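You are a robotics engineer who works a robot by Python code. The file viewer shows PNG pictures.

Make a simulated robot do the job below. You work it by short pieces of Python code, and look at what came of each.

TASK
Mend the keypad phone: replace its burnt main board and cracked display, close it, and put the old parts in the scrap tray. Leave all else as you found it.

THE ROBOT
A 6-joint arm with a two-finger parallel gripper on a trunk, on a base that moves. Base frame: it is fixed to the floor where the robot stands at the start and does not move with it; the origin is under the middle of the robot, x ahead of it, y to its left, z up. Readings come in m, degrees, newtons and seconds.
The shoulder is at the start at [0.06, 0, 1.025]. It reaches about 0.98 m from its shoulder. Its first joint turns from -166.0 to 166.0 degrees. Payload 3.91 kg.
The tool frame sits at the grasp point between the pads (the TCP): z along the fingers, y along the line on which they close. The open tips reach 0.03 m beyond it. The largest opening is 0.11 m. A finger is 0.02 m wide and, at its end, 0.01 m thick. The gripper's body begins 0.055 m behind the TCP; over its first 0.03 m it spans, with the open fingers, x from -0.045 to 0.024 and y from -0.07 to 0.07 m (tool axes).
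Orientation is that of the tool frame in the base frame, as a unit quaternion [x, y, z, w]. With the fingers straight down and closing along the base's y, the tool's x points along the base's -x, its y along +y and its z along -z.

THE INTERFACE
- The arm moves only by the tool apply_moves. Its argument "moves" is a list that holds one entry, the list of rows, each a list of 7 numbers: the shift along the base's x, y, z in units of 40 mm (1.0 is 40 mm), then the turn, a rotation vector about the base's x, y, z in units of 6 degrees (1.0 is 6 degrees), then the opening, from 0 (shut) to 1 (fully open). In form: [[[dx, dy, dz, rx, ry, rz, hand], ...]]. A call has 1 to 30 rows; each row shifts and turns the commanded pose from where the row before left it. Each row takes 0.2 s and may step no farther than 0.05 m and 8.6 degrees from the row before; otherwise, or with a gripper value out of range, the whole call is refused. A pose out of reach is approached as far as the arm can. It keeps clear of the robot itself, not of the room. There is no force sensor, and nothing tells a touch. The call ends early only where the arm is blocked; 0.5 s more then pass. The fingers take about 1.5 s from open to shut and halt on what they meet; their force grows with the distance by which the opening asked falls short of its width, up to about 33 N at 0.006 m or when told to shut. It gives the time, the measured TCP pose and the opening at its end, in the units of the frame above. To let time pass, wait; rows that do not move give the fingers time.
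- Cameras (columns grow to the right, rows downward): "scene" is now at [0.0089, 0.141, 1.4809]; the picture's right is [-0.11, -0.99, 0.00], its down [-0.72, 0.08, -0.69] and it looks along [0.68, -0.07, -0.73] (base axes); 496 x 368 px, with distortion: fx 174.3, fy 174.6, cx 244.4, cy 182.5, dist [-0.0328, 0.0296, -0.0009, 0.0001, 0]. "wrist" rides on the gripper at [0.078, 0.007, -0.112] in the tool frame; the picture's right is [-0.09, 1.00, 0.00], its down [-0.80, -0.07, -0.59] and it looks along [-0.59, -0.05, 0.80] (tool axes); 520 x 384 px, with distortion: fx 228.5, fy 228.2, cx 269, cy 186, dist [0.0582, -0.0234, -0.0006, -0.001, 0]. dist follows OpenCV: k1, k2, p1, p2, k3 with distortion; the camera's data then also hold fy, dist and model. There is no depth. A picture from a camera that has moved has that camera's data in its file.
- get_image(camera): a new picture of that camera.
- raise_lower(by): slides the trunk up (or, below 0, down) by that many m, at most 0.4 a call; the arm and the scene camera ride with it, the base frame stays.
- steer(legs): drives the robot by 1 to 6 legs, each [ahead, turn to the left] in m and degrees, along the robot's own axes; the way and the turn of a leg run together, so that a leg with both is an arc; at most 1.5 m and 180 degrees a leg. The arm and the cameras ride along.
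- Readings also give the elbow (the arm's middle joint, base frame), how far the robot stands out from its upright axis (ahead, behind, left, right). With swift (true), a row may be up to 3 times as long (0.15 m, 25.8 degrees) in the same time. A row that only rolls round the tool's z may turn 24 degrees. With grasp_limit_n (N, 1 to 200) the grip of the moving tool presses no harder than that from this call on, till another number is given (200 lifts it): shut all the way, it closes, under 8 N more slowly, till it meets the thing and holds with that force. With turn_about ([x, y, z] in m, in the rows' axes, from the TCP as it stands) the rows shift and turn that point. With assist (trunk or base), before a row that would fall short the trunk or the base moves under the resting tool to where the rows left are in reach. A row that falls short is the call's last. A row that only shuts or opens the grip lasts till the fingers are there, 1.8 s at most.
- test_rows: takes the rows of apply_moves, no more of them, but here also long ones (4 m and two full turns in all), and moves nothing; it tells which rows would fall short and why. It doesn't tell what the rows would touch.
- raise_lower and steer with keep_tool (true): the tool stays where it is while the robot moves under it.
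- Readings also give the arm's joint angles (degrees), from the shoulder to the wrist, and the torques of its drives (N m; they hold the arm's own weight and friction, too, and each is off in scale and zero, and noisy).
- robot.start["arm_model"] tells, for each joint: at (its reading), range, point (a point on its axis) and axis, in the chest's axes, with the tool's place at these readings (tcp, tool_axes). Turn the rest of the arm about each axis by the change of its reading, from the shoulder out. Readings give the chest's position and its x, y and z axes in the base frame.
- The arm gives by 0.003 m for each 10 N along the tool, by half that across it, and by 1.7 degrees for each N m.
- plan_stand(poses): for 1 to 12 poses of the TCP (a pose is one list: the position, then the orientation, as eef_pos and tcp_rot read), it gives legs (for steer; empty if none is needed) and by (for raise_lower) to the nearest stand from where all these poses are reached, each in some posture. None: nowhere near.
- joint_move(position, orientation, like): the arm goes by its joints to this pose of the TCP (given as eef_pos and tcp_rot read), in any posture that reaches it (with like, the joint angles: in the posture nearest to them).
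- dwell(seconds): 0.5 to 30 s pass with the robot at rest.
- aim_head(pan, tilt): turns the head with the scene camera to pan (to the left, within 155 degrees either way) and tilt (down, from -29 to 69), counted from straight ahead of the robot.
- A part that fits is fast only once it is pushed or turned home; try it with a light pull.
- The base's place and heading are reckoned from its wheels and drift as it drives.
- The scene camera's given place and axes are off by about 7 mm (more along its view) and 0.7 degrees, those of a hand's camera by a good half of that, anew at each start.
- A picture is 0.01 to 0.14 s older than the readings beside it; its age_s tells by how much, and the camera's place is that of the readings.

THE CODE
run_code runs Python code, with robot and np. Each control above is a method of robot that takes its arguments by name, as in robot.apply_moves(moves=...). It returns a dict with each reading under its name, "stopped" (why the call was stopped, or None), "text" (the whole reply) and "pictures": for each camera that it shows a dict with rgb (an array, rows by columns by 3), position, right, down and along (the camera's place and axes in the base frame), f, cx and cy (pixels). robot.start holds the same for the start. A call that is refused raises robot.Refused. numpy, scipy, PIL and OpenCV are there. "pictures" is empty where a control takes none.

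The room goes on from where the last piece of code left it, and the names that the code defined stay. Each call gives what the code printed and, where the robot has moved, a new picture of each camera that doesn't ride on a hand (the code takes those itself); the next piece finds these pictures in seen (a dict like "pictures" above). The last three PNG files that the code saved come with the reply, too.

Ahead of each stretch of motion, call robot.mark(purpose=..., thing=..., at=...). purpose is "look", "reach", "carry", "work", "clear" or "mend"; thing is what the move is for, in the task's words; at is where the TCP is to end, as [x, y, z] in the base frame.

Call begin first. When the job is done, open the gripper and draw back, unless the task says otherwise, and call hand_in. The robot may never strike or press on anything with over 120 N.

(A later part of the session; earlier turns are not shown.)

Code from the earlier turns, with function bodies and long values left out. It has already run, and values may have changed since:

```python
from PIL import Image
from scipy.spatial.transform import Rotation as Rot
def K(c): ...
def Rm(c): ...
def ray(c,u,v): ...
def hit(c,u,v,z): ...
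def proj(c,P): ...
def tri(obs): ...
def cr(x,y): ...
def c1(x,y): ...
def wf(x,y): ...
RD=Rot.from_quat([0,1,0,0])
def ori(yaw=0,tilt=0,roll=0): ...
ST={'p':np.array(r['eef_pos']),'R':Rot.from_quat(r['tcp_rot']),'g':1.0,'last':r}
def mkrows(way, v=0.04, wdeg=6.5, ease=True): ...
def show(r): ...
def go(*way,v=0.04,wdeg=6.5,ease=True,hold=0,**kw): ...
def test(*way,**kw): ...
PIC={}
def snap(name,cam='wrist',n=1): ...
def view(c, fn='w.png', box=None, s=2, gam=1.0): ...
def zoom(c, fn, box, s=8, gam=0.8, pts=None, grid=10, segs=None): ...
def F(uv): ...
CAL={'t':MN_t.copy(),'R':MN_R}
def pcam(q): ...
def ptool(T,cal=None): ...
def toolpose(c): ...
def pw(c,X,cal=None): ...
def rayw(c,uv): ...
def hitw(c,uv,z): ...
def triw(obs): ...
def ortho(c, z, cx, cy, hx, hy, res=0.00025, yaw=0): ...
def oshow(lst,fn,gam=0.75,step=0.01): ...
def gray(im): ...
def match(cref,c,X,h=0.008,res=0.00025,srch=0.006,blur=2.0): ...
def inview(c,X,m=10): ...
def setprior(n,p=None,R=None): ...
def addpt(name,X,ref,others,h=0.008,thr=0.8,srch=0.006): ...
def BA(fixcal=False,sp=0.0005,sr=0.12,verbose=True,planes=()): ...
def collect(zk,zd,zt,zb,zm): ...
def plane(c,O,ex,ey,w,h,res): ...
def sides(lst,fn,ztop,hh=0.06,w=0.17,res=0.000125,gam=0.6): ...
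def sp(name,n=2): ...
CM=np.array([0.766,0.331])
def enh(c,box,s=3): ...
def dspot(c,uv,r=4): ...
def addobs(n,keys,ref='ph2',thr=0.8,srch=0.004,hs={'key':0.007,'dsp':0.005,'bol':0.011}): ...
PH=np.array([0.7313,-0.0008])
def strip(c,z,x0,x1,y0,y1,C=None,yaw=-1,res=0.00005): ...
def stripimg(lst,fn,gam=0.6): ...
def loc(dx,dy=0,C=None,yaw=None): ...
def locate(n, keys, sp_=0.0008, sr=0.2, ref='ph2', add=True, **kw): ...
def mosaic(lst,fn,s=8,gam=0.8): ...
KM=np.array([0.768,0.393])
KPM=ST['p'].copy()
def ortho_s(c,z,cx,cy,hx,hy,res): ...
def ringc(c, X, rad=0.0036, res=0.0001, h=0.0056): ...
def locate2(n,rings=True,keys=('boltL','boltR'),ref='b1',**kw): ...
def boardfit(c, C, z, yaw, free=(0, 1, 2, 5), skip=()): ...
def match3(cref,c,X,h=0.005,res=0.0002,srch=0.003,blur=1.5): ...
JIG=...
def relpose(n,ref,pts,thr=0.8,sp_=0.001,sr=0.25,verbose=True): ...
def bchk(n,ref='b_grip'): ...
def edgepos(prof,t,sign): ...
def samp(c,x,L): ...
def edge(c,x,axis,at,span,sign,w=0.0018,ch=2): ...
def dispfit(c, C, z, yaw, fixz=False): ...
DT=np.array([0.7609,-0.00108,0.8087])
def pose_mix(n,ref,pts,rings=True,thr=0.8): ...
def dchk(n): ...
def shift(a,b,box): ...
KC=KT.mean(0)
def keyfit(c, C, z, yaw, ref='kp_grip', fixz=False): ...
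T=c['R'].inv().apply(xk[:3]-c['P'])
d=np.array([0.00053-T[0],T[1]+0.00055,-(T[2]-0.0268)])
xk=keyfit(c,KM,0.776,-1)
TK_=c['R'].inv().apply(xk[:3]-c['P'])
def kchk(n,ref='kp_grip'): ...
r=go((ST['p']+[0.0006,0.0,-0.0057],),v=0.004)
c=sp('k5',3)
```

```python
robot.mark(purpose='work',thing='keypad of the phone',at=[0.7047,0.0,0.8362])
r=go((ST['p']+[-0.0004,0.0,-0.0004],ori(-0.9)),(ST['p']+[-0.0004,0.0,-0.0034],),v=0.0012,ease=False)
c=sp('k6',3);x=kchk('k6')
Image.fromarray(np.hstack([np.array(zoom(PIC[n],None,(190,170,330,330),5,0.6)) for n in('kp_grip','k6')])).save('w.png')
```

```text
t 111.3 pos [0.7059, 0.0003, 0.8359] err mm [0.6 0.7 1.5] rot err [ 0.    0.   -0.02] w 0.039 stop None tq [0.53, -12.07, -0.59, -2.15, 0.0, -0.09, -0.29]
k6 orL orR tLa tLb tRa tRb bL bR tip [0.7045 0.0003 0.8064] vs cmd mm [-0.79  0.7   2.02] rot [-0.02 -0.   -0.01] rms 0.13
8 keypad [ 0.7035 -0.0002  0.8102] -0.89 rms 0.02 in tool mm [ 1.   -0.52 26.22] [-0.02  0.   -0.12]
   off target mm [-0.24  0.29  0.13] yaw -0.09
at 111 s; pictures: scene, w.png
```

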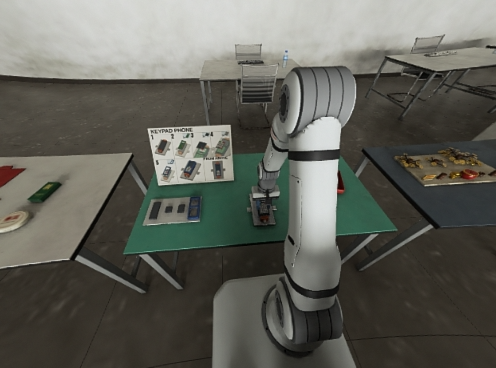

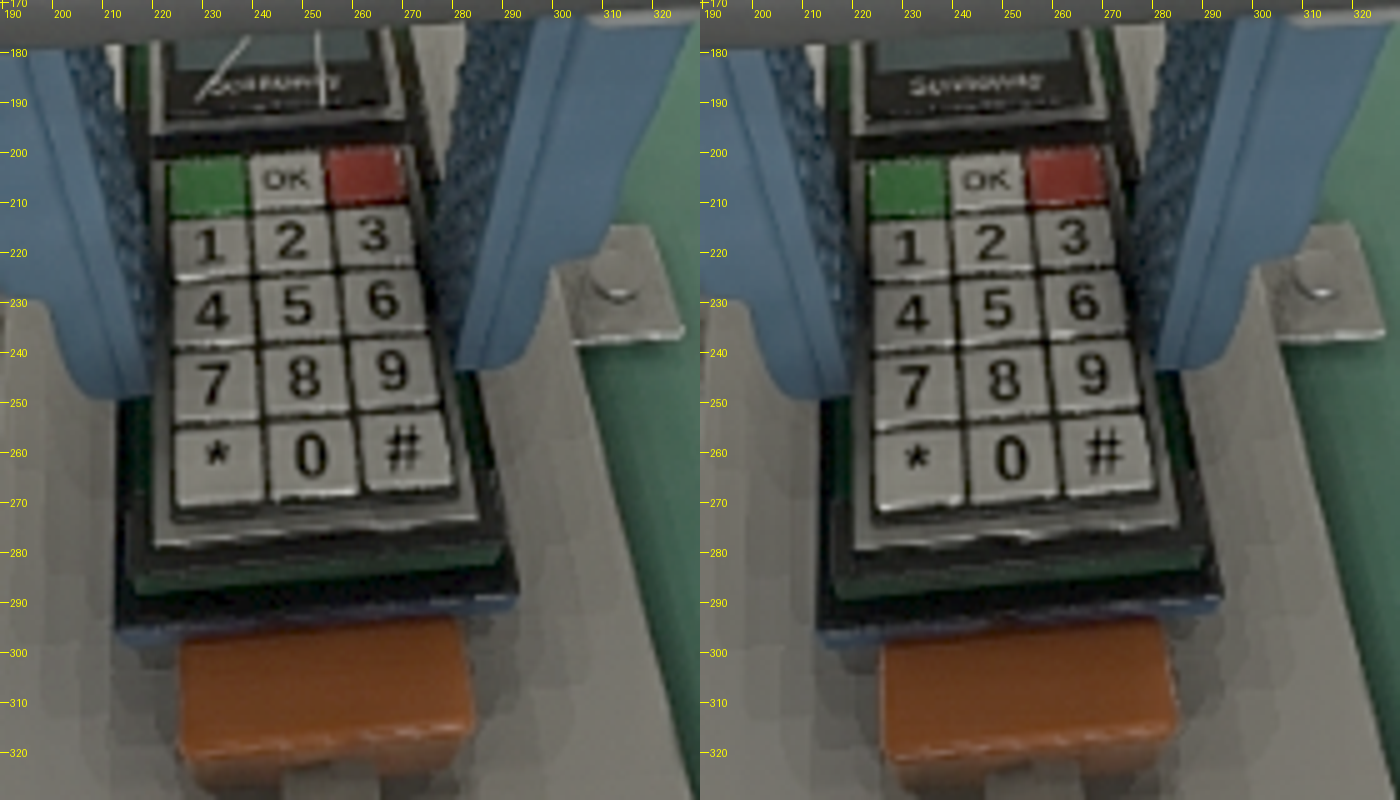

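```python
q=ST['p'].copy()
robot.mark(purpose='clear',thing='keypad of the phone',at=[0.72,0.003,0.862])
r=go((q+[0,0,0.0005],None,0.42),ease=False)
r=go(([q[0],q[1],0.846],),([0.72,0.003,0.862],None,0.46),v=0.02)
c=sp('k7',3);pose_mix('k7','op2',JIG,rings=False);x=keyfit(c,KC,KC[2],-0.87);print(np.round((x[:3]-KC)*1e3,2));x=dispfit(c,DT[:2],DT[2],-0.9);print(np.round((x[:3]-DT)*1e3,2))
Image.fromarray(np.hstack([np.array(zoom(PIC[n],None,(190,170,330,350),5,0.6)) for n in('op2','k7')])).save('w.png')
def bedge(c,x,axis,at,span,sign,w=0.002):
    t=np.arange(at-w,at+w,0.00005);s=np.linspace(span[0],span[1],60);S,T=np.meshgrid(s,t,indexing='ij')
    L=np.dstack([T,S,0*S]) if axis==0 else np.dstack([S,T,0*S]);im=samp(c,x,L)
    return edgepos(np.median(im[...,2]-im[...,0],0),t,sign)
CW=[0.0512,-0.0545,0.0085]
def covfit(c,C,z,yaw,fixz=False):
    x=np.array([C[0],C[1],z,0,0,np.radians(yaw)])
    for it in range(4):
        sps=((-0.058,-0.042),(-0.036,-0.020))
        l=[bedge(c,x,1,0.0256,s,-1) for s in sps];rr=[bedge(c,x,1,-0.0256,s,1) for s in sps]
        n=[bedge(c,x,0,CW[1],s,-1) for s in((0.002,0.015),(-0.015,-0.002))];f=[bedge(c,x,0,CW[2],s,-1) for s in((0.002,0.015),(-0.015,-0.002))]
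        wd=np.mean(l)-np.mean(rr);dyaw=((l[1]-l[0])+(rr[1]-rr[0]))/2/0.022*0.5+((n[1]-n[0])+(f[1]-f[0]))/2/0.017*0.5
        ymid=(np.mean(l)+np.mean(rr))/2
        x[:3]+=Rot.from_rotvec(x[3:]).apply([(np.mean(n)-CW[1]+np.mean(f)-CW[2])/2,ymid+0.039*dyaw,0]);x[5]+=dyaw
        if not fixz:
            o=c['P']+c['R'].apply(CAL['t']);x[:3]=o+(x[:3]-o)*CW[0]/wd
    T=c['R'].inv().apply(x[:3]-c['P']);Rr=np.degrees((c['R'].inv()*Rot.from_rotvec(x[3:])*RD).as_rotvec())
    print('cover',x[:3],np.round(np.degrees(x[5]),2),'wd',round(wd*1e3,2),'n,f',np.round([np.mean(n)*1e3,np.mean(f)*1e3],2),'in tool mm',np.round(T*1e3,2),np.round(Rr,2));return x
for n in('ph2','cov_pre','cov_grip'): x=covfit(PIC[n],PH,0.8085,-0.9,True)
for n in('cov_m1','cov_m3','cov_m4','cov_m5'):
    c=PIC[n];x=covfit(c,CM-[0,0.003*(n>'cov_m3')],0.7735 if n!='cov_m1' else c['P'][2]-0.0211,-0.9,True)
```

```text
t 112.1 pos [0.706, 0.0004, 0.8357] err mm [0.7 0.8 0.8] rot err [ 0.    0.   -0.02] w 0.046 stop None tq [0.44, -13.08, -0.29, -2.5, -0.02, 0.16, -0.24]
t 113.0 pos [0.7189, 0.0038, 0.8627] err mm [-1.1  0.8  0.7] rot err [ 0.    0.   -0.02] w 0.0499 stop None tq [0.74, -12.65, -0.48, -2.48, 0.01, 0.06, -0.26]
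k7 orL orR tLa tLb tRa tRb bL bR tip [0.7193 0.0034 0.8329] vs cmd mm [-0.74  0.45  0.9 ] rot [0.07 0.23 0.02] rms 0.1
8 keypad [ 0.7042 -0.0006  0.8097] -0.88 rms 0.04 in tool mm [14.94 -4.37 53.28] [ 0.07 -0.23 -0.11]
[ 0.44 -0.17 -0.39]
disp [ 0.761  -0.0011  0.8089] -0.11 wd 31.05 in tool mm [-41.91  -3.87  53.82] [ 0.07 -0.23 -0.88]
[ 0.11 -0.03  0.22]
cover [ 0.731  -0.0004  0.8085] -0.94 wd 51.61 n,f [-54.56   8.56] in tool mm [ 4.4   0.64 56.54] [ 0.18 -0.03 -0.06]
cover [ 0.731  -0.0004  0.8085] -0.98 wd 51.45 n,f [-54.56   8.56] in tool mm [ 1.38  0.21 21.5 ] [ 0.17 -0.1   0.04]
cover [ 0.7311 -0.0005  0.8085] -0.97 wd 51.42 n,f [-54.53   8.53] in tool mm [ 0.6  -0.01 21.19] [ 0.21 -0.12 -0.04]
cover [0.7663 0.3313 0.7913] -1.15 wd 51.06 n,f [-54.5   8.5] in tool mm [ 0.9  -0.06 21.1 ] [-0.01 -0.03  0.14]
cover [0.7654 0.3315 0.7735] -1.0 wd 50.98 n,f [-54.39   8.39] in tool mm [ 1.06 -0.   20.67] [-0.    0.01  0.02]
cover [0.7653 0.3285 0.7735] -0.98 wd 50.87 n,f [-54.28   8.28] in tool mm [ 1.12 -2.97 20.68] [-0.    0.01 -0.  ]
cover [0.7655 0.3287 0.7735] -0.68 wd 51.3 n,f [-54.53   8.53] in tool mm [ 0.86 -1.75 61.7 ] [ 0.05 -0.04 -0.23]
at 113 s; pictures: scene, w.png
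```

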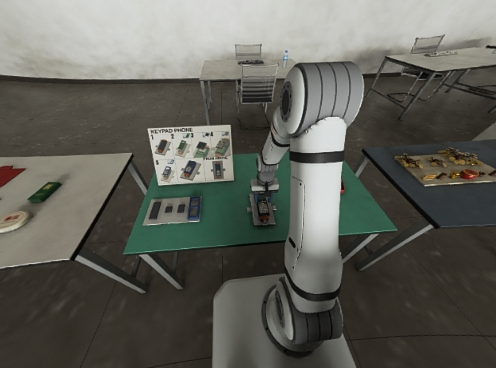

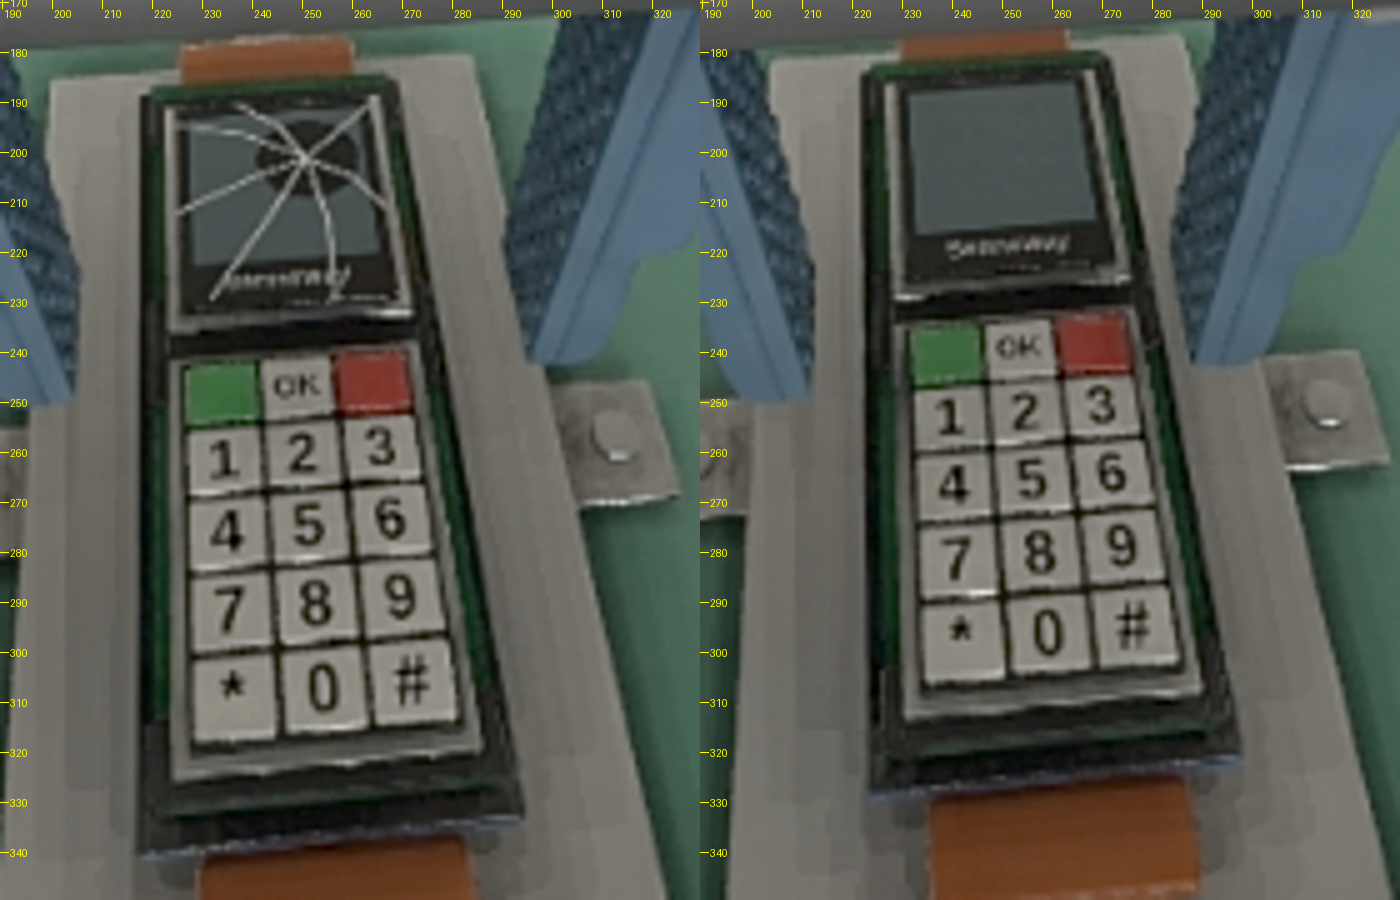

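```python
CM2=np.array([0.7656,0.3287]);CT=np.array([0.7311,-0.0005,0.8085])
robot.mark(purpose='reach',thing='front cover of the keypad phone',at=[0.7663,0.3287,0.797])
r=go(([0.727,0.05,0.872],),([0.762,0.29,0.852],ori(-1),0.57),([CM2[0]+0.0007,CM2[1]-0.004,0.83],),([CM2[0]+0.001,CM2[1]-0.0005,0.815],))
c=sp('c1',3);xc=covfit(c,CM2,0.773,-0.9,True);T=c['R'].inv().apply(xc[:3]-c['P'])
d=np.array([0.0007-T[0],T[1],-(T[2]-0.0236)]);print(d)
r=go((ST['p']+d*[1,0.7,1],),v=0.006)
c=sp('c2',3);xc=covfit(c,CM2,0.773,-0.9,True);view(c,'w.png',(170,170,330,384),5,0.7)
```

```text
t 115.6 pos [0.7665, 0.3285, 0.8154] err mm [-0.1  0.3  0.4] rot err [-0.23 -0.23 -0.03] w 0.0631 stop None tq [1.13, -18.6, -0.75, -3.33, 0.07, 0.09, -0.29]
cover [0.766  0.3285 0.773 ] -0.9 wd 51.14 n,f [-54.41   8.41] in tool mm [ 0.66  0.15 42.86] [-0.15  0.13 -0.16]
[ 0.      0.0001 -0.0193]
t 116.8 pos [0.7666, 0.3273, 0.7977] err mm [-0. -1.  2.] rot err [-0.12 -0.23 -0.03] w 0.0631 stop None tq [0.19, -18.92, -0.47, -3.19, 0.0, 0.05, -0.23]
cover [0.7663 0.3284 0.773 ] -0.87 wd 51.08 n,f [-54.36   8.36] in tool mm [ 0.51  0.16 24.1 ] [-0.11  0.12 -0.17]
at 117 s; pictures: scene, w.png
```

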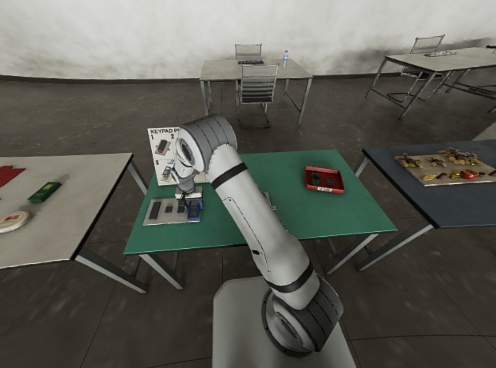

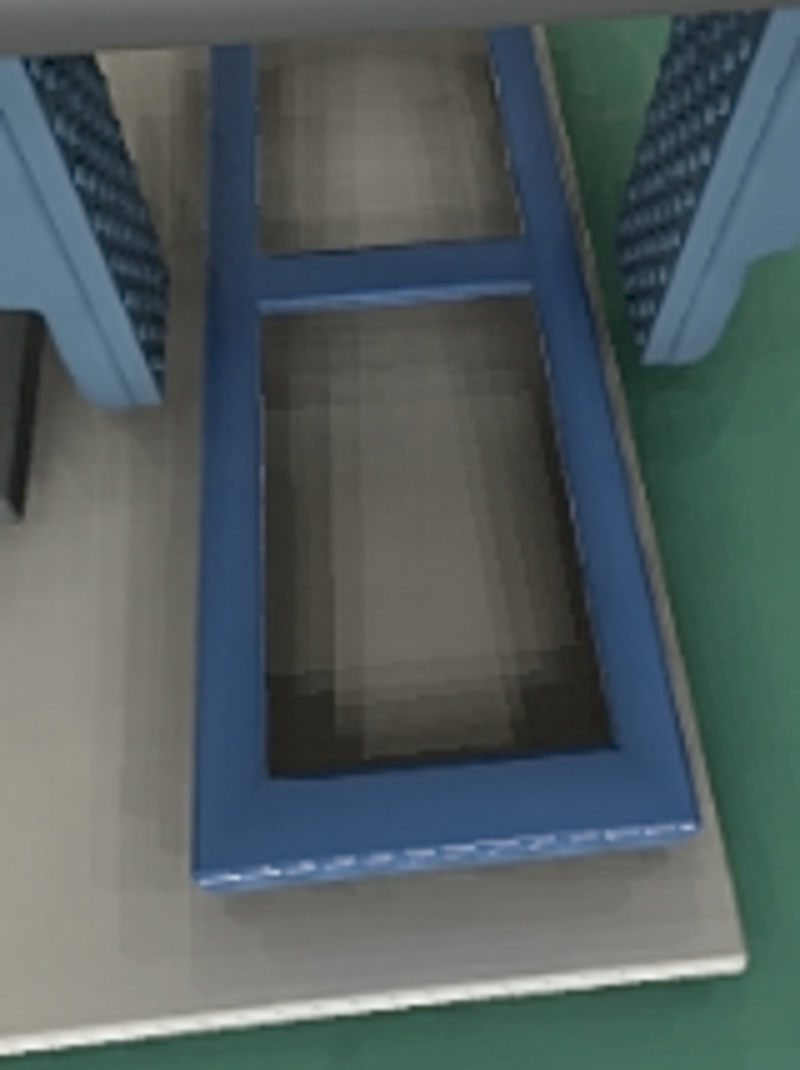

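```python
r=go((None,None,0.0),grasp_limit_n=200)
c=sp('c3',3);xc=covfit(c,CM2,0.773,-0.9,True);TC_=c['R'].inv().apply(xc[:3]-c['P'])
def cchk(n,ref='cov_grip',pts=None):
    pose_mix(n,ref,pts or JIG,rings=False);c=PIC[n];P=c['P']+c['R'].apply(TC_);x=covfit(c,P[:2],P[2],-1,True)
    print('   off target mm',np.round((x[:3]-CT)*1e3,2),'yaw',np.round(np.degrees(x[5])+0.95,2));return x
if 0.049<r['width']<0.053:
    robot.mark(purpose='carry',thing='front cover of the keypad phone',at=[0.7317,-0.0005,0.8325])
    q=ST['p'].copy();H=np.array([CT[0]+TC_[0]+0.0006,CT[1]-TC_[1]-0.0005,0.848])
    r=go((q+[0,0,0.012],),([0.766,0.322,0.845],),([0.76,0.28,0.868],),([0.737,0.06,0.875],ori(-1.0)),([H[0],H[1]+0.004,0.862],),(H,))
    c=sp('c4',3);view(c,'w.png',(150,170,350,384),4,0.7);x=cchk('c4')
```

```text
t 117.9 pos [0.7668, 0.3275, 0.7979] err mm [ 0.2 -0.8  2.2] rot err [-0.12 -0.23 -0.03] w 0.0508 stop None tq [0.83, -18.1, -0.71, -3.45, 0.04, 0.27, -0.3]
cover [0.7668 0.3283 0.773 ] -0.97 wd 51.22 n,f [-54.42   8.42] in tool mm [ 0.12 -0.05 24.26] [-0.11  0.12 -0.07]
t 120.6 pos [0.7309, -0.0011, 0.8488] err mm [-0.9 -0.1  0.8] rot err [-0.12 -0.34 -0.03] w 0.0508 stop None tq [0.65, -12.93, -0.45, -2.78, -0.05, 0.06, -0.3]
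c4 orR tLa tLb tRa tRb bL bR tip [ 0.7318 -0.0011  0.8189] vs cmd mm [ 0.03 -0.16  0.92] rot [-0.22 -0.14 -0.09] rms 0.1
cover [ 0.7319 -0.0011  0.8247] -0.93 wd 51.34 n,f [-54.39   8.39] in tool mm [-0.05 -0.03 24.26] [-0.21  0.14 -0.16]
   off target mm [ 0.78 -0.63 16.16] yaw 0.02
at 121 s; pictures: scene, w.png
```

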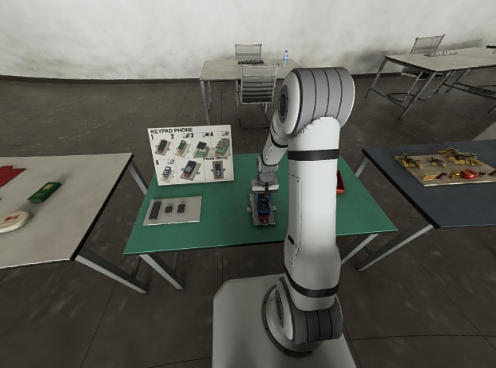

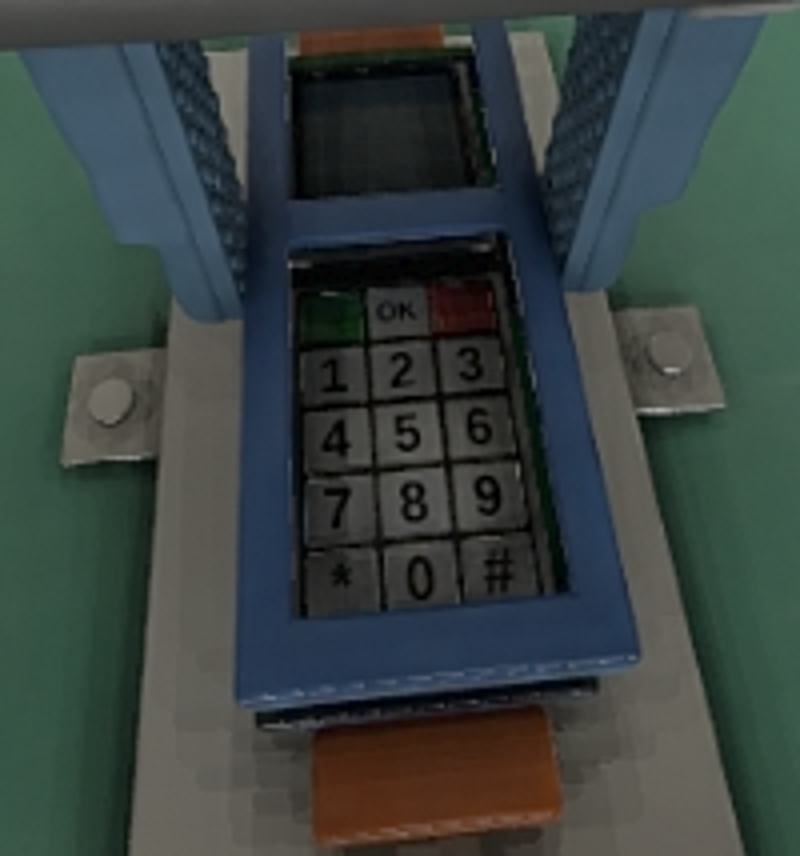

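```python
r=go((ST['p']+[-0.0005,0.0003,-0.0066],),v=0.004)
c=sp('c5',3);x=cchk('c5');xk=keyfit(c,KC,KC[2],-0.87,fixz=True);print(np.round((xk[:3]-KC)*1e3,2))
c=PIC['cov_up'];pose_mix('cov_up','cov_grip',JIG,rings=False);P=c['P']+c['R'].apply([0.0006,0,0.0212]);x=covfit(c,P[:2],P[2],-1,True)
view(PIC['c5'],'w.png',(170,170,330,384),5,0.6)
```

```text
t 121.5 pos [0.7323, -0.001, 0.8416] err mm [ 1.  -0.3  0.2] rot err [-0.12 -0.23 -0.15] w 0.0508 stop None tq [0.72, -13.46, -0.44, -2.96, 0.01, 0.22, -0.29]
c5 orR tLa tLb tRa tRb bL bR tip [ 0.7315 -0.0007  0.8121] vs cmd mm [ 0.22 -0.08  0.73] rot [-0.1  -0.24 -0.09] rms 0.1
cover [ 0.7317 -0.0008  0.8179] -1.07 wd 51.3 n,f [-54.29   8.29] in tool mm [-0.17 -0.1  24.27] [-0.1   0.24 -0.02]
   off target mm [ 0.58 -0.33  9.36] yaw -0.12
8 keypad [ 0.7041 -0.0006  0.8101] -0.83 rms 0.09 in tool mm [27.45 -0.35 31.94] [-0.1   0.24 -0.26]
[ 0.37 -0.1   0.  ]
cov_up orR tLa tLb tRa tRb bL bR tip [ 0.7322 -0.0003  0.8137] vs cmd mm [ 0.39  0.54 -0.82] rot [0.11 0.18 0.02] rms 0.14
cover [ 0.7315 -0.0003  0.8225] -1.06 wd 51.38 n,f [-54.43   8.43] in tool mm [ 0.73 -0.08 21.2 ] [ 0.11 -0.18  0.08]
at 121 s; pictures: scene, w.png
```

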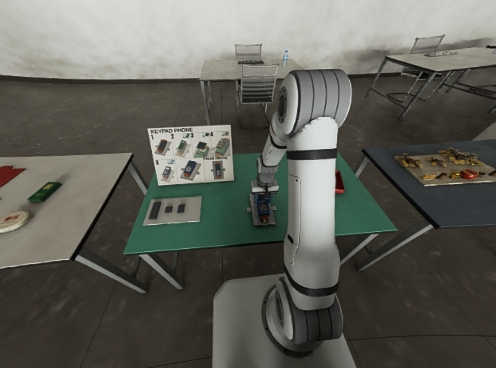

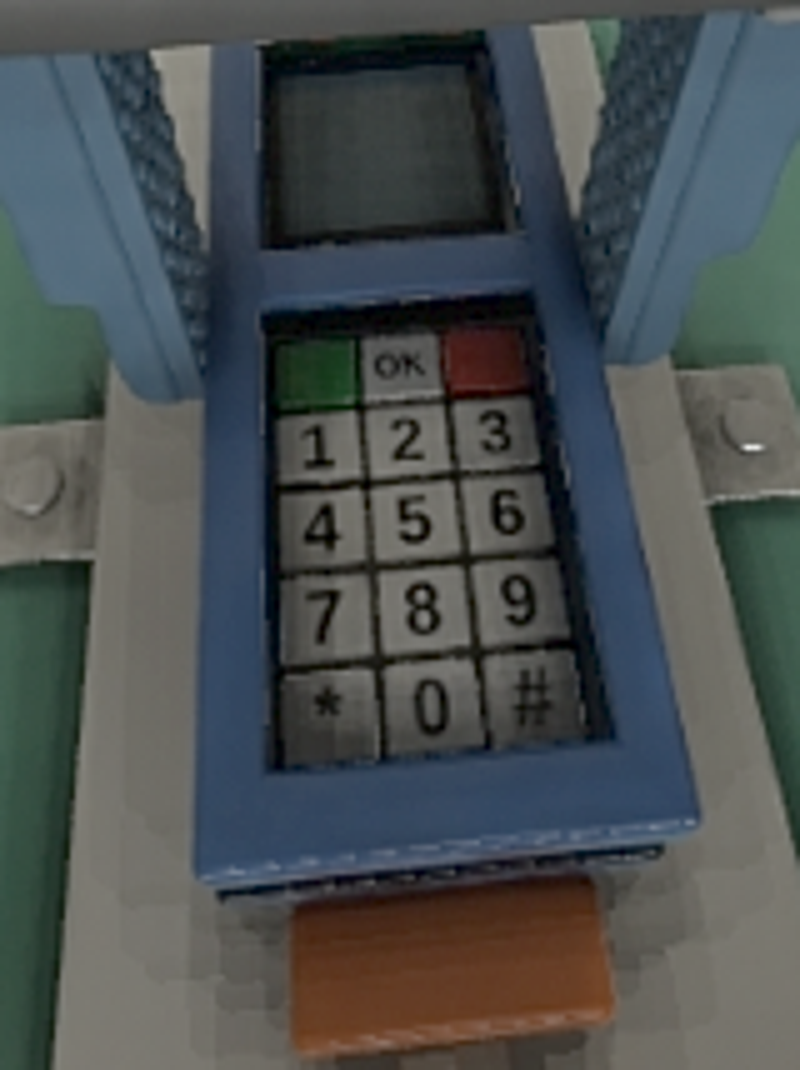

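```python
robot.mark(purpose='work',thing='front cover of the keypad phone',at=[0.7312,-0.0005,0.8328])
q=ST['p'].copy()
r=go((q+[-0.0004,0.0002,-0.0008],ori(-0.92)),(q+[-0.0004,0.0002,-0.005],),v=0.0013,ease=False)
c=sp('c6',3);x=cchk('c6');xk=keyfit(c,KC,KC[2],-0.87,fixz=True);print(np.round((xk[:3]-KC)*1e3,2))
view(PIC['c6'],'w.png',(170,170,330,384),5,0.6)
```

```text
t 122.4 pos [0.7319, -0.0002, 0.8378] err mm [1.  0.3 1.4] rot err [-0.12 -0.23 -0.23] w 0.0508 stop None tq [0.6, -13.32, -0.44, -2.41, -0.01, 0.09, -0.25]
c6 orR tLa tLb tRa tRb bL bR tip [ 0.7307 -0.0005  0.8081] vs cmd mm [-0.21 -0.06  1.68] rot [-0.17 -0.19 -0.01] rms 0.16
cover [ 0.7308 -0.0005  0.8138] -0.82 wd 51.34 n,f [-54.4   8.4] in tool mm [-0.17  0.02 24.26] [-0.16  0.19 -0.19]
   off target mm [-0.25  0.01  5.32] yaw 0.13
8 keypad [ 0.704  -0.0004  0.8101] -0.79 rms 0.07 in tool mm [26.65 -0.39 27.92] [-0.16  0.19 -0.22]
[0.32 0.03 0.  ]
at 122 s; pictures: scene, w.png
```

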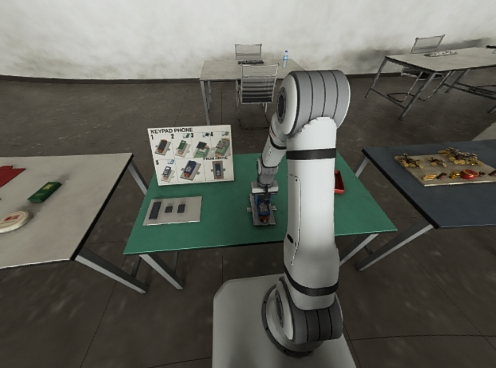

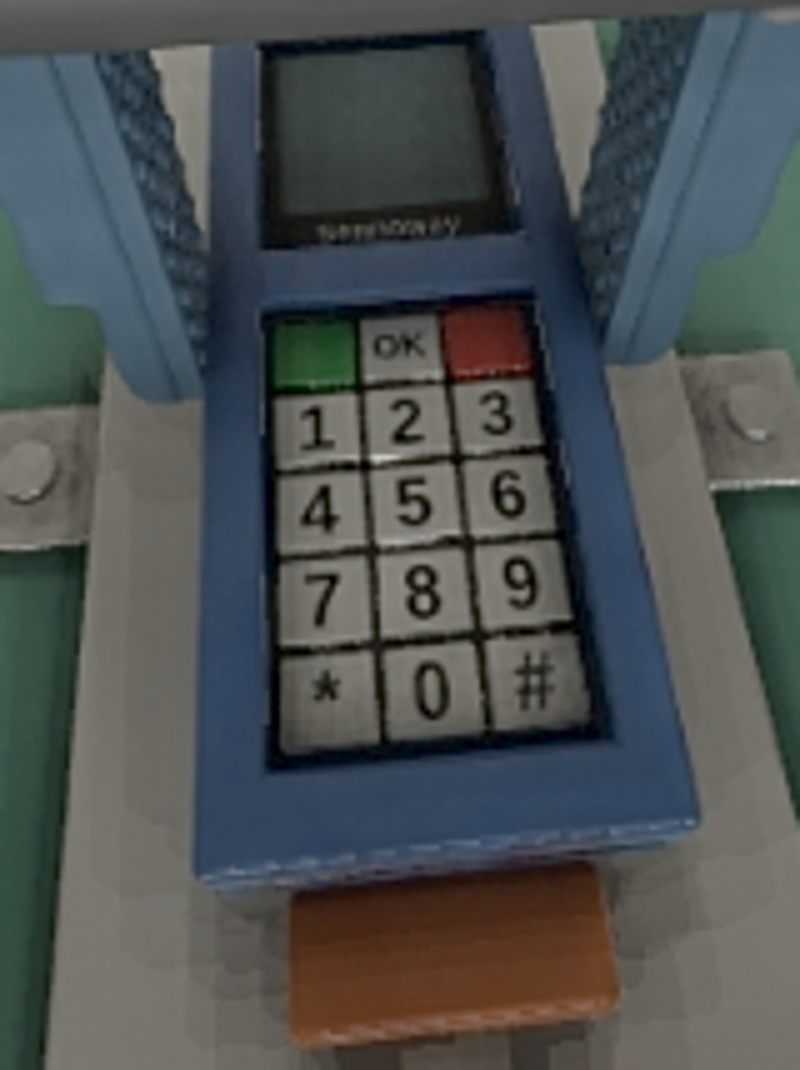

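```python
q=ST['p'].copy()
r=go((q+[0.0002,0,-0.0045],),v=0.0015,ease=False)
c=sp('c7',3);x=cchk('c7');xk=keyfit(c,KC,KC[2],-0.87,fixz=True);print(np.round((xk[:3]-KC)*1e3,2))
Image.fromarray(np.hstack([np.array(zoom(PIC[n],None,(190,170,330,384),5,0.6)) for n in('cov_grip','c7')])).save('w.png')
```

```text
t 123.5 pos [0.7306, -0.0002, 0.8327] err mm [-0.5  0.3  0.8] rot err [-0.12 -0.34 -0.23] w 0.0508 stop None tq [0.3, -12.78, -0.64, -2.57, -0.21, 0.17, -0.2]
c7 orR tLa tLb tRa tRb bL bR tip [ 0.7308 -0.0003  0.803 ] vs cmd mm [-0.3   0.19  1.1 ] rot [-0.21 -0.09 -0.06] rms 0.15
cover [ 0.731  -0.0003  0.8087] -0.98 wd 51.38 n,f [-54.44   8.44] in tool mm [-0.15 -0.1  24.26] [-0.21  0.09 -0.08]
   off target mm [-0.15  0.16  0.24] yaw -0.03
8 keypad [ 0.704  -0.0004  0.8101] -0.86 rms 0.03 in tool mm [26.76 -0.65 22.89] [-0.21  0.09 -0.2 ]
[0.32 0.07 0.  ]
at 124 s; pictures: scene, w.png
```

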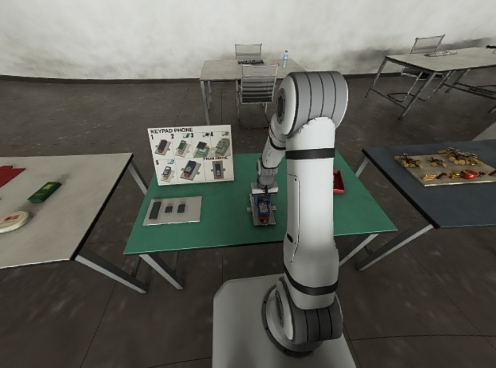

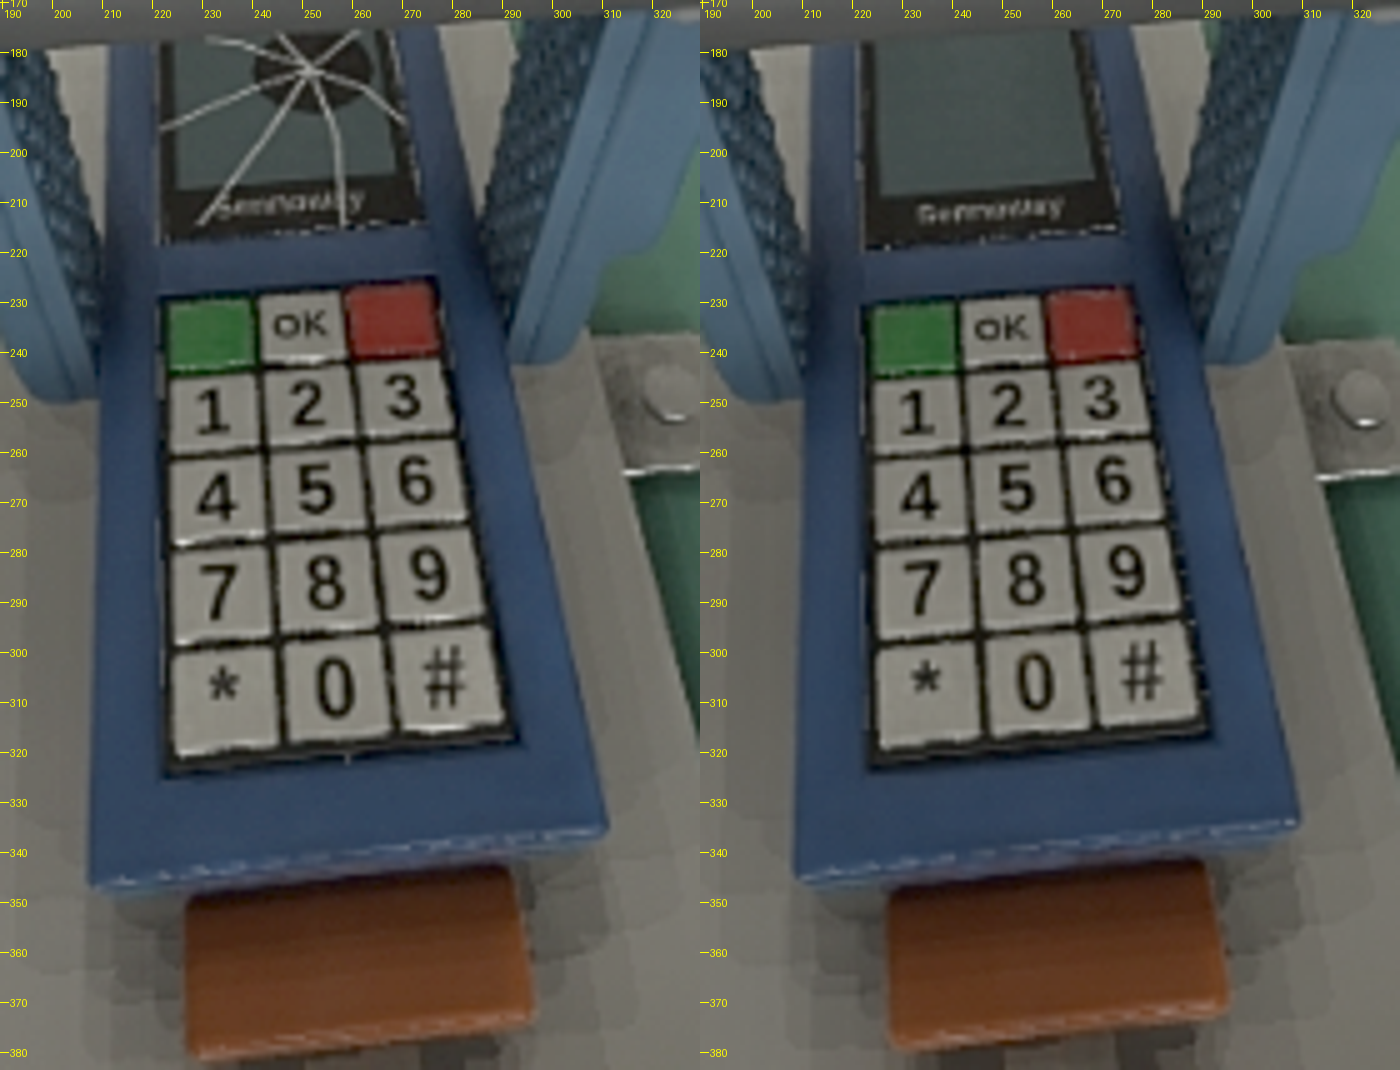

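```python
Z0=ST['p'].copy()
r=go((Z0+[0,0,-0.008],),v=0.002,hold=1)
c=sp('c8',3);x=cchk('c8');print(shift('c7','c8',(206,322,312,348)))
r=go((Z0+[0,0,0.0020],),v=0.003)
c=sp('c9',3);x=cchk('c9');print(shift('c7','c9',(206,322,312,348)))
Image.fromarray(np.hstack([np.array(zoom(PIC[n],None,(190,170,330,384),5,0.6)) for n in('c8','c9')])).save('w.png')
```

```text
t 125.0 pos [0.7306, -0.0002, 0.8327] err mm [-0.5  0.3  8.8] rot err [-0.12 -0.34 -0.23] w 0.0508 stop None tq [0.46, -6.74, -0.24, -0.24, -0.13, -0.49, -0.2]
c8 orR tLa tLb tRa tRb bL bR tip [ 0.7308 -0.0003  0.803 ] vs cmd mm [-0.31  0.2   9.08] rot [-0.24 -0.13 -0.05] rms 0.17
cover [ 0.7309 -0.0002  0.8087] -0.86 wd 51.39 n,f [-54.47   8.47] in tool mm [-0.15 -0.   24.26] [-0.24  0.14 -0.18]
   off target mm [-0.16  0.27  0.22] yaw 0.09
(array([0., 0.]), 1.0)
t 126.2 pos [0.7306, -0.0002, 0.8328] err mm [-0.5  0.3 -1.1] rot err [-0.12 -0.23 -0.23] w 0.0508 stop None tq [0.55, -16.23, -0.43, -3.22, -0.05, 0.23, -0.25]
c9 orR tLa tLb tRa tRb bL bR tip [ 0.7309 -0.0003  0.803 ] vs cmd mm [-0.27  0.18 -0.9 ] rot [-0.2  -0.08 -0.07] rms 0.15
cover [ 0.731  -0.0003  0.8087] -1.02 wd 51.39 n,f [-54.45   8.45] in tool mm [-0.12 -0.09 24.26] [-0.19  0.08 -0.04]
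   off target mm [-0.14  0.15  0.24] yaw -0.07
(array([ 0.01, -0.01]), 1.0)
at 126 s; pictures: scene, w.png
```

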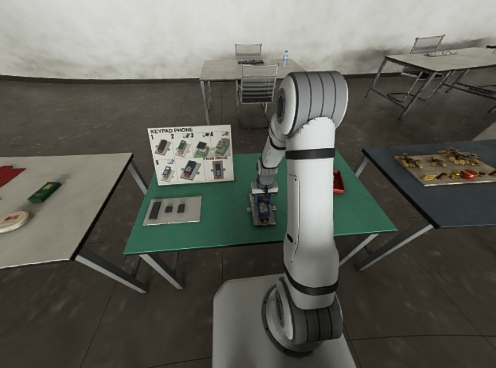

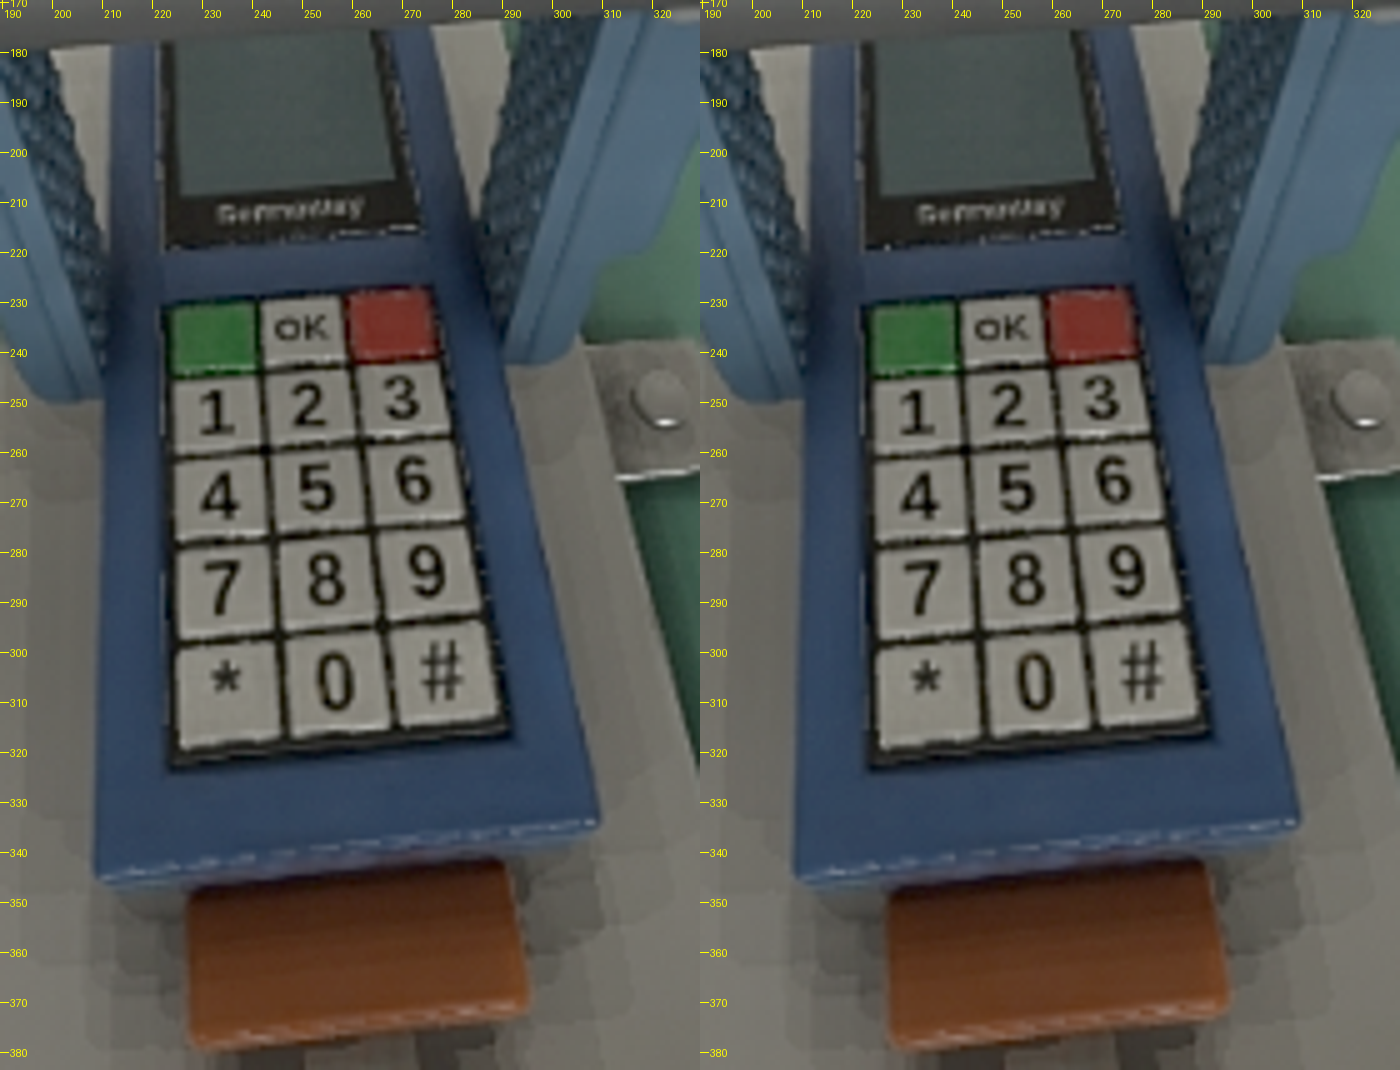

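```python
robot.mark(purpose='clear',thing='keypad phone',at=[0.72,0.0,0.96])
r=go((Z0+[0,0,0.0003],),v=0.004)
r=go((None,None,0.62))
r=go(([Z0[0],Z0[1],0.862],None,0.72),([0.72,0.0,0.96],None,1.0),v=0.03,hold=1)
c=sp('fin',3)
Image.fromarray(np.hstack([np.array(zoom(PIC[n],None,(180,190,330,384),4,0.7)) for n in('ph0','fin')])).save('w.png')
pose_mix('fin','ph0',JIG,rings=False);x=covfit(c,CT[:2],CT[2],-0.95,True);xk=keyfit(c,KC,KC[2],-0.87,fixz=True)
view(c,'a.png',None,2,0.8)
```

```text
t 126.7 pos [0.7306, -0.0002, 0.8327] err mm [-0.5  0.3  0.5] rot err [-0.12 -0.23 -0.23] w 0.0508 stop None tq [0.36, -13.81, -0.47, -3.09, -0.05, -0.22, -0.28]
t 127.5 pos [0.7302, -0.0001, 0.8326] err mm [-0.9  0.4  0.4] rot err [-0.12 -0.23 -0.23] w 0.0682 stop None tq [0.5, -13.69, -0.5, -2.64, 0.02, 0.16, -0.28]
t 129.1 pos [0.719, -0.0003, 0.9615] err mm [-1.  -0.3  1.5] rot err [-0.12 -0.23 -0.11] w 0.1098 stop None tq [0.61, -10.39, -0.46, -3.9, -0.02, 0.27, -0.24]
fin orL orR tLa tLb tRa tRb bL bR tip [ 0.72   -0.0002  0.9313] vs cmd mm [ 0.   -0.24  1.32] rot [-0.02 -0.14 -0.11] rms 0.11
cover [ 0.7312 -0.0006  0.8085] -1.24 wd 51.51 n,f [-54.45   8.45] in tool mm [-10.95  -0.15 152.85] [-0.02  0.14  0.13]
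8 keypad [ 0.7041 -0.0006  0.8101] -0.89 rms 0.03 in tool mm [ 16.23  -0.58 151.22] [-0.02  0.14 -0.22]
at 129 s; pictures: scene, w.png, a.png
```

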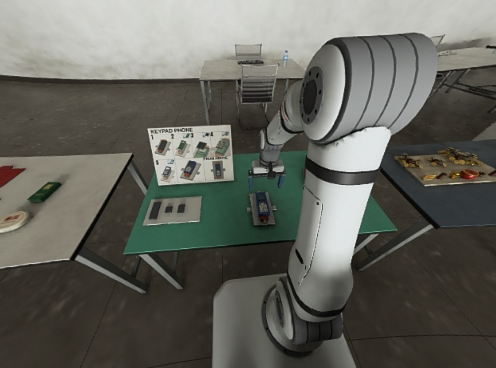

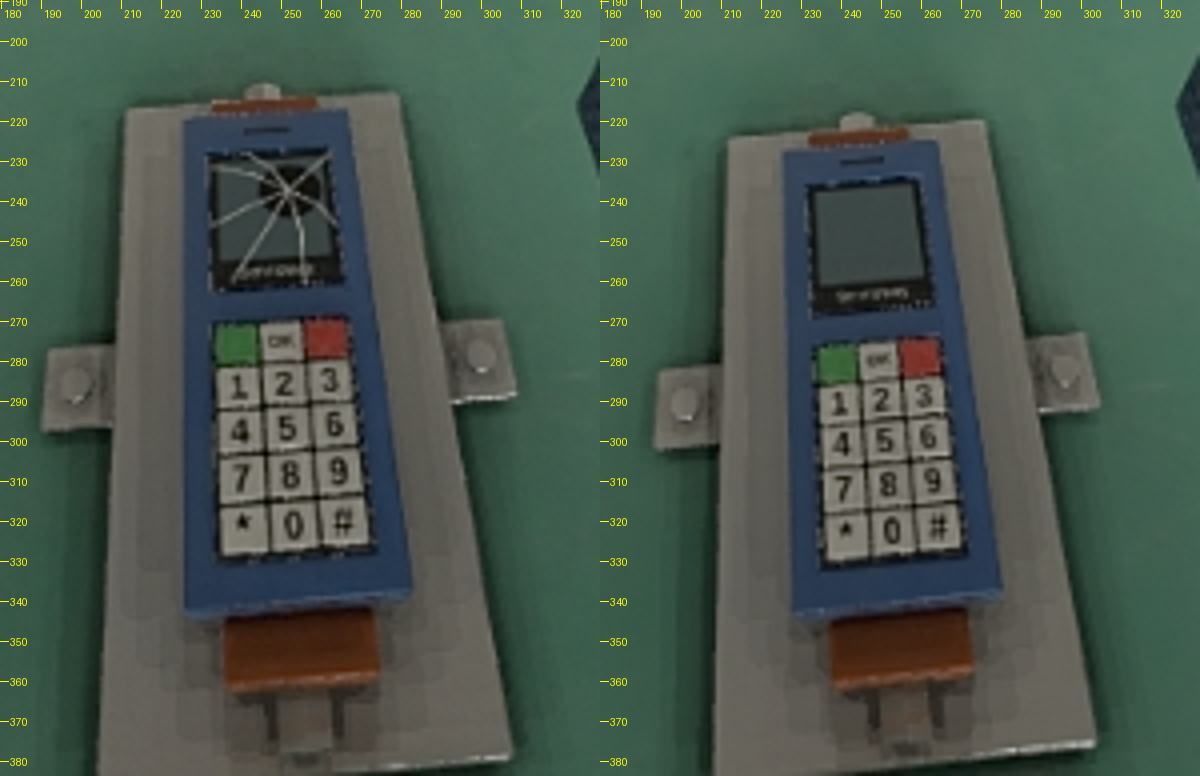

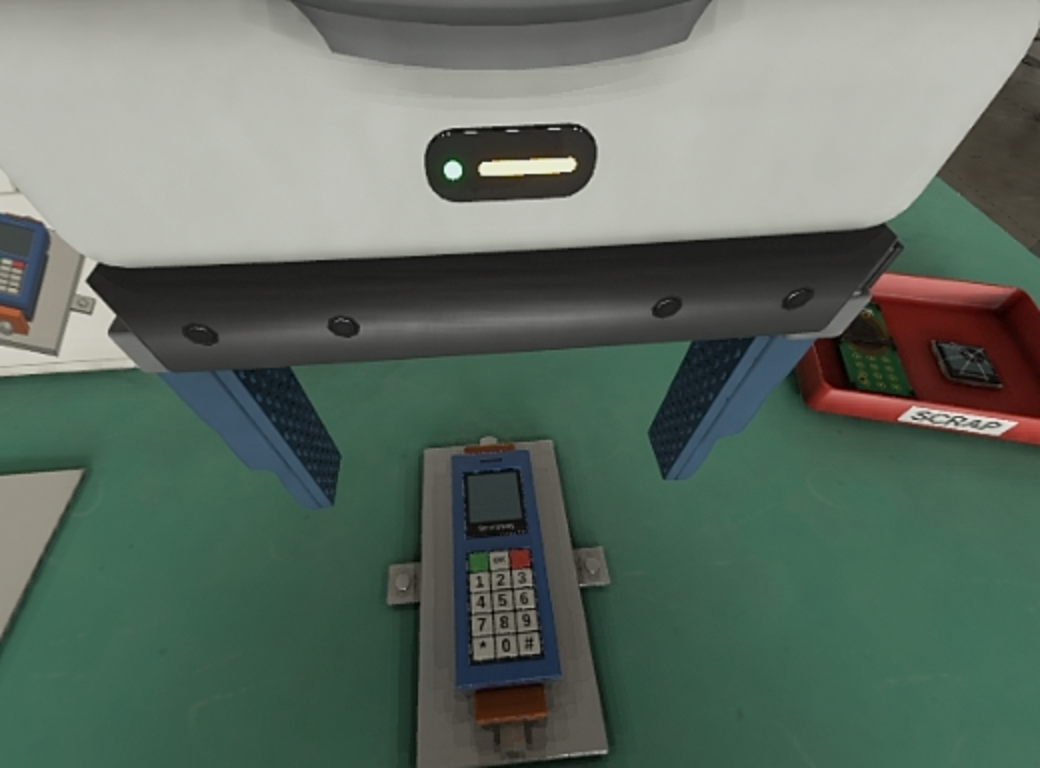

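Request:
hand_in()

```text
Handed in.
```

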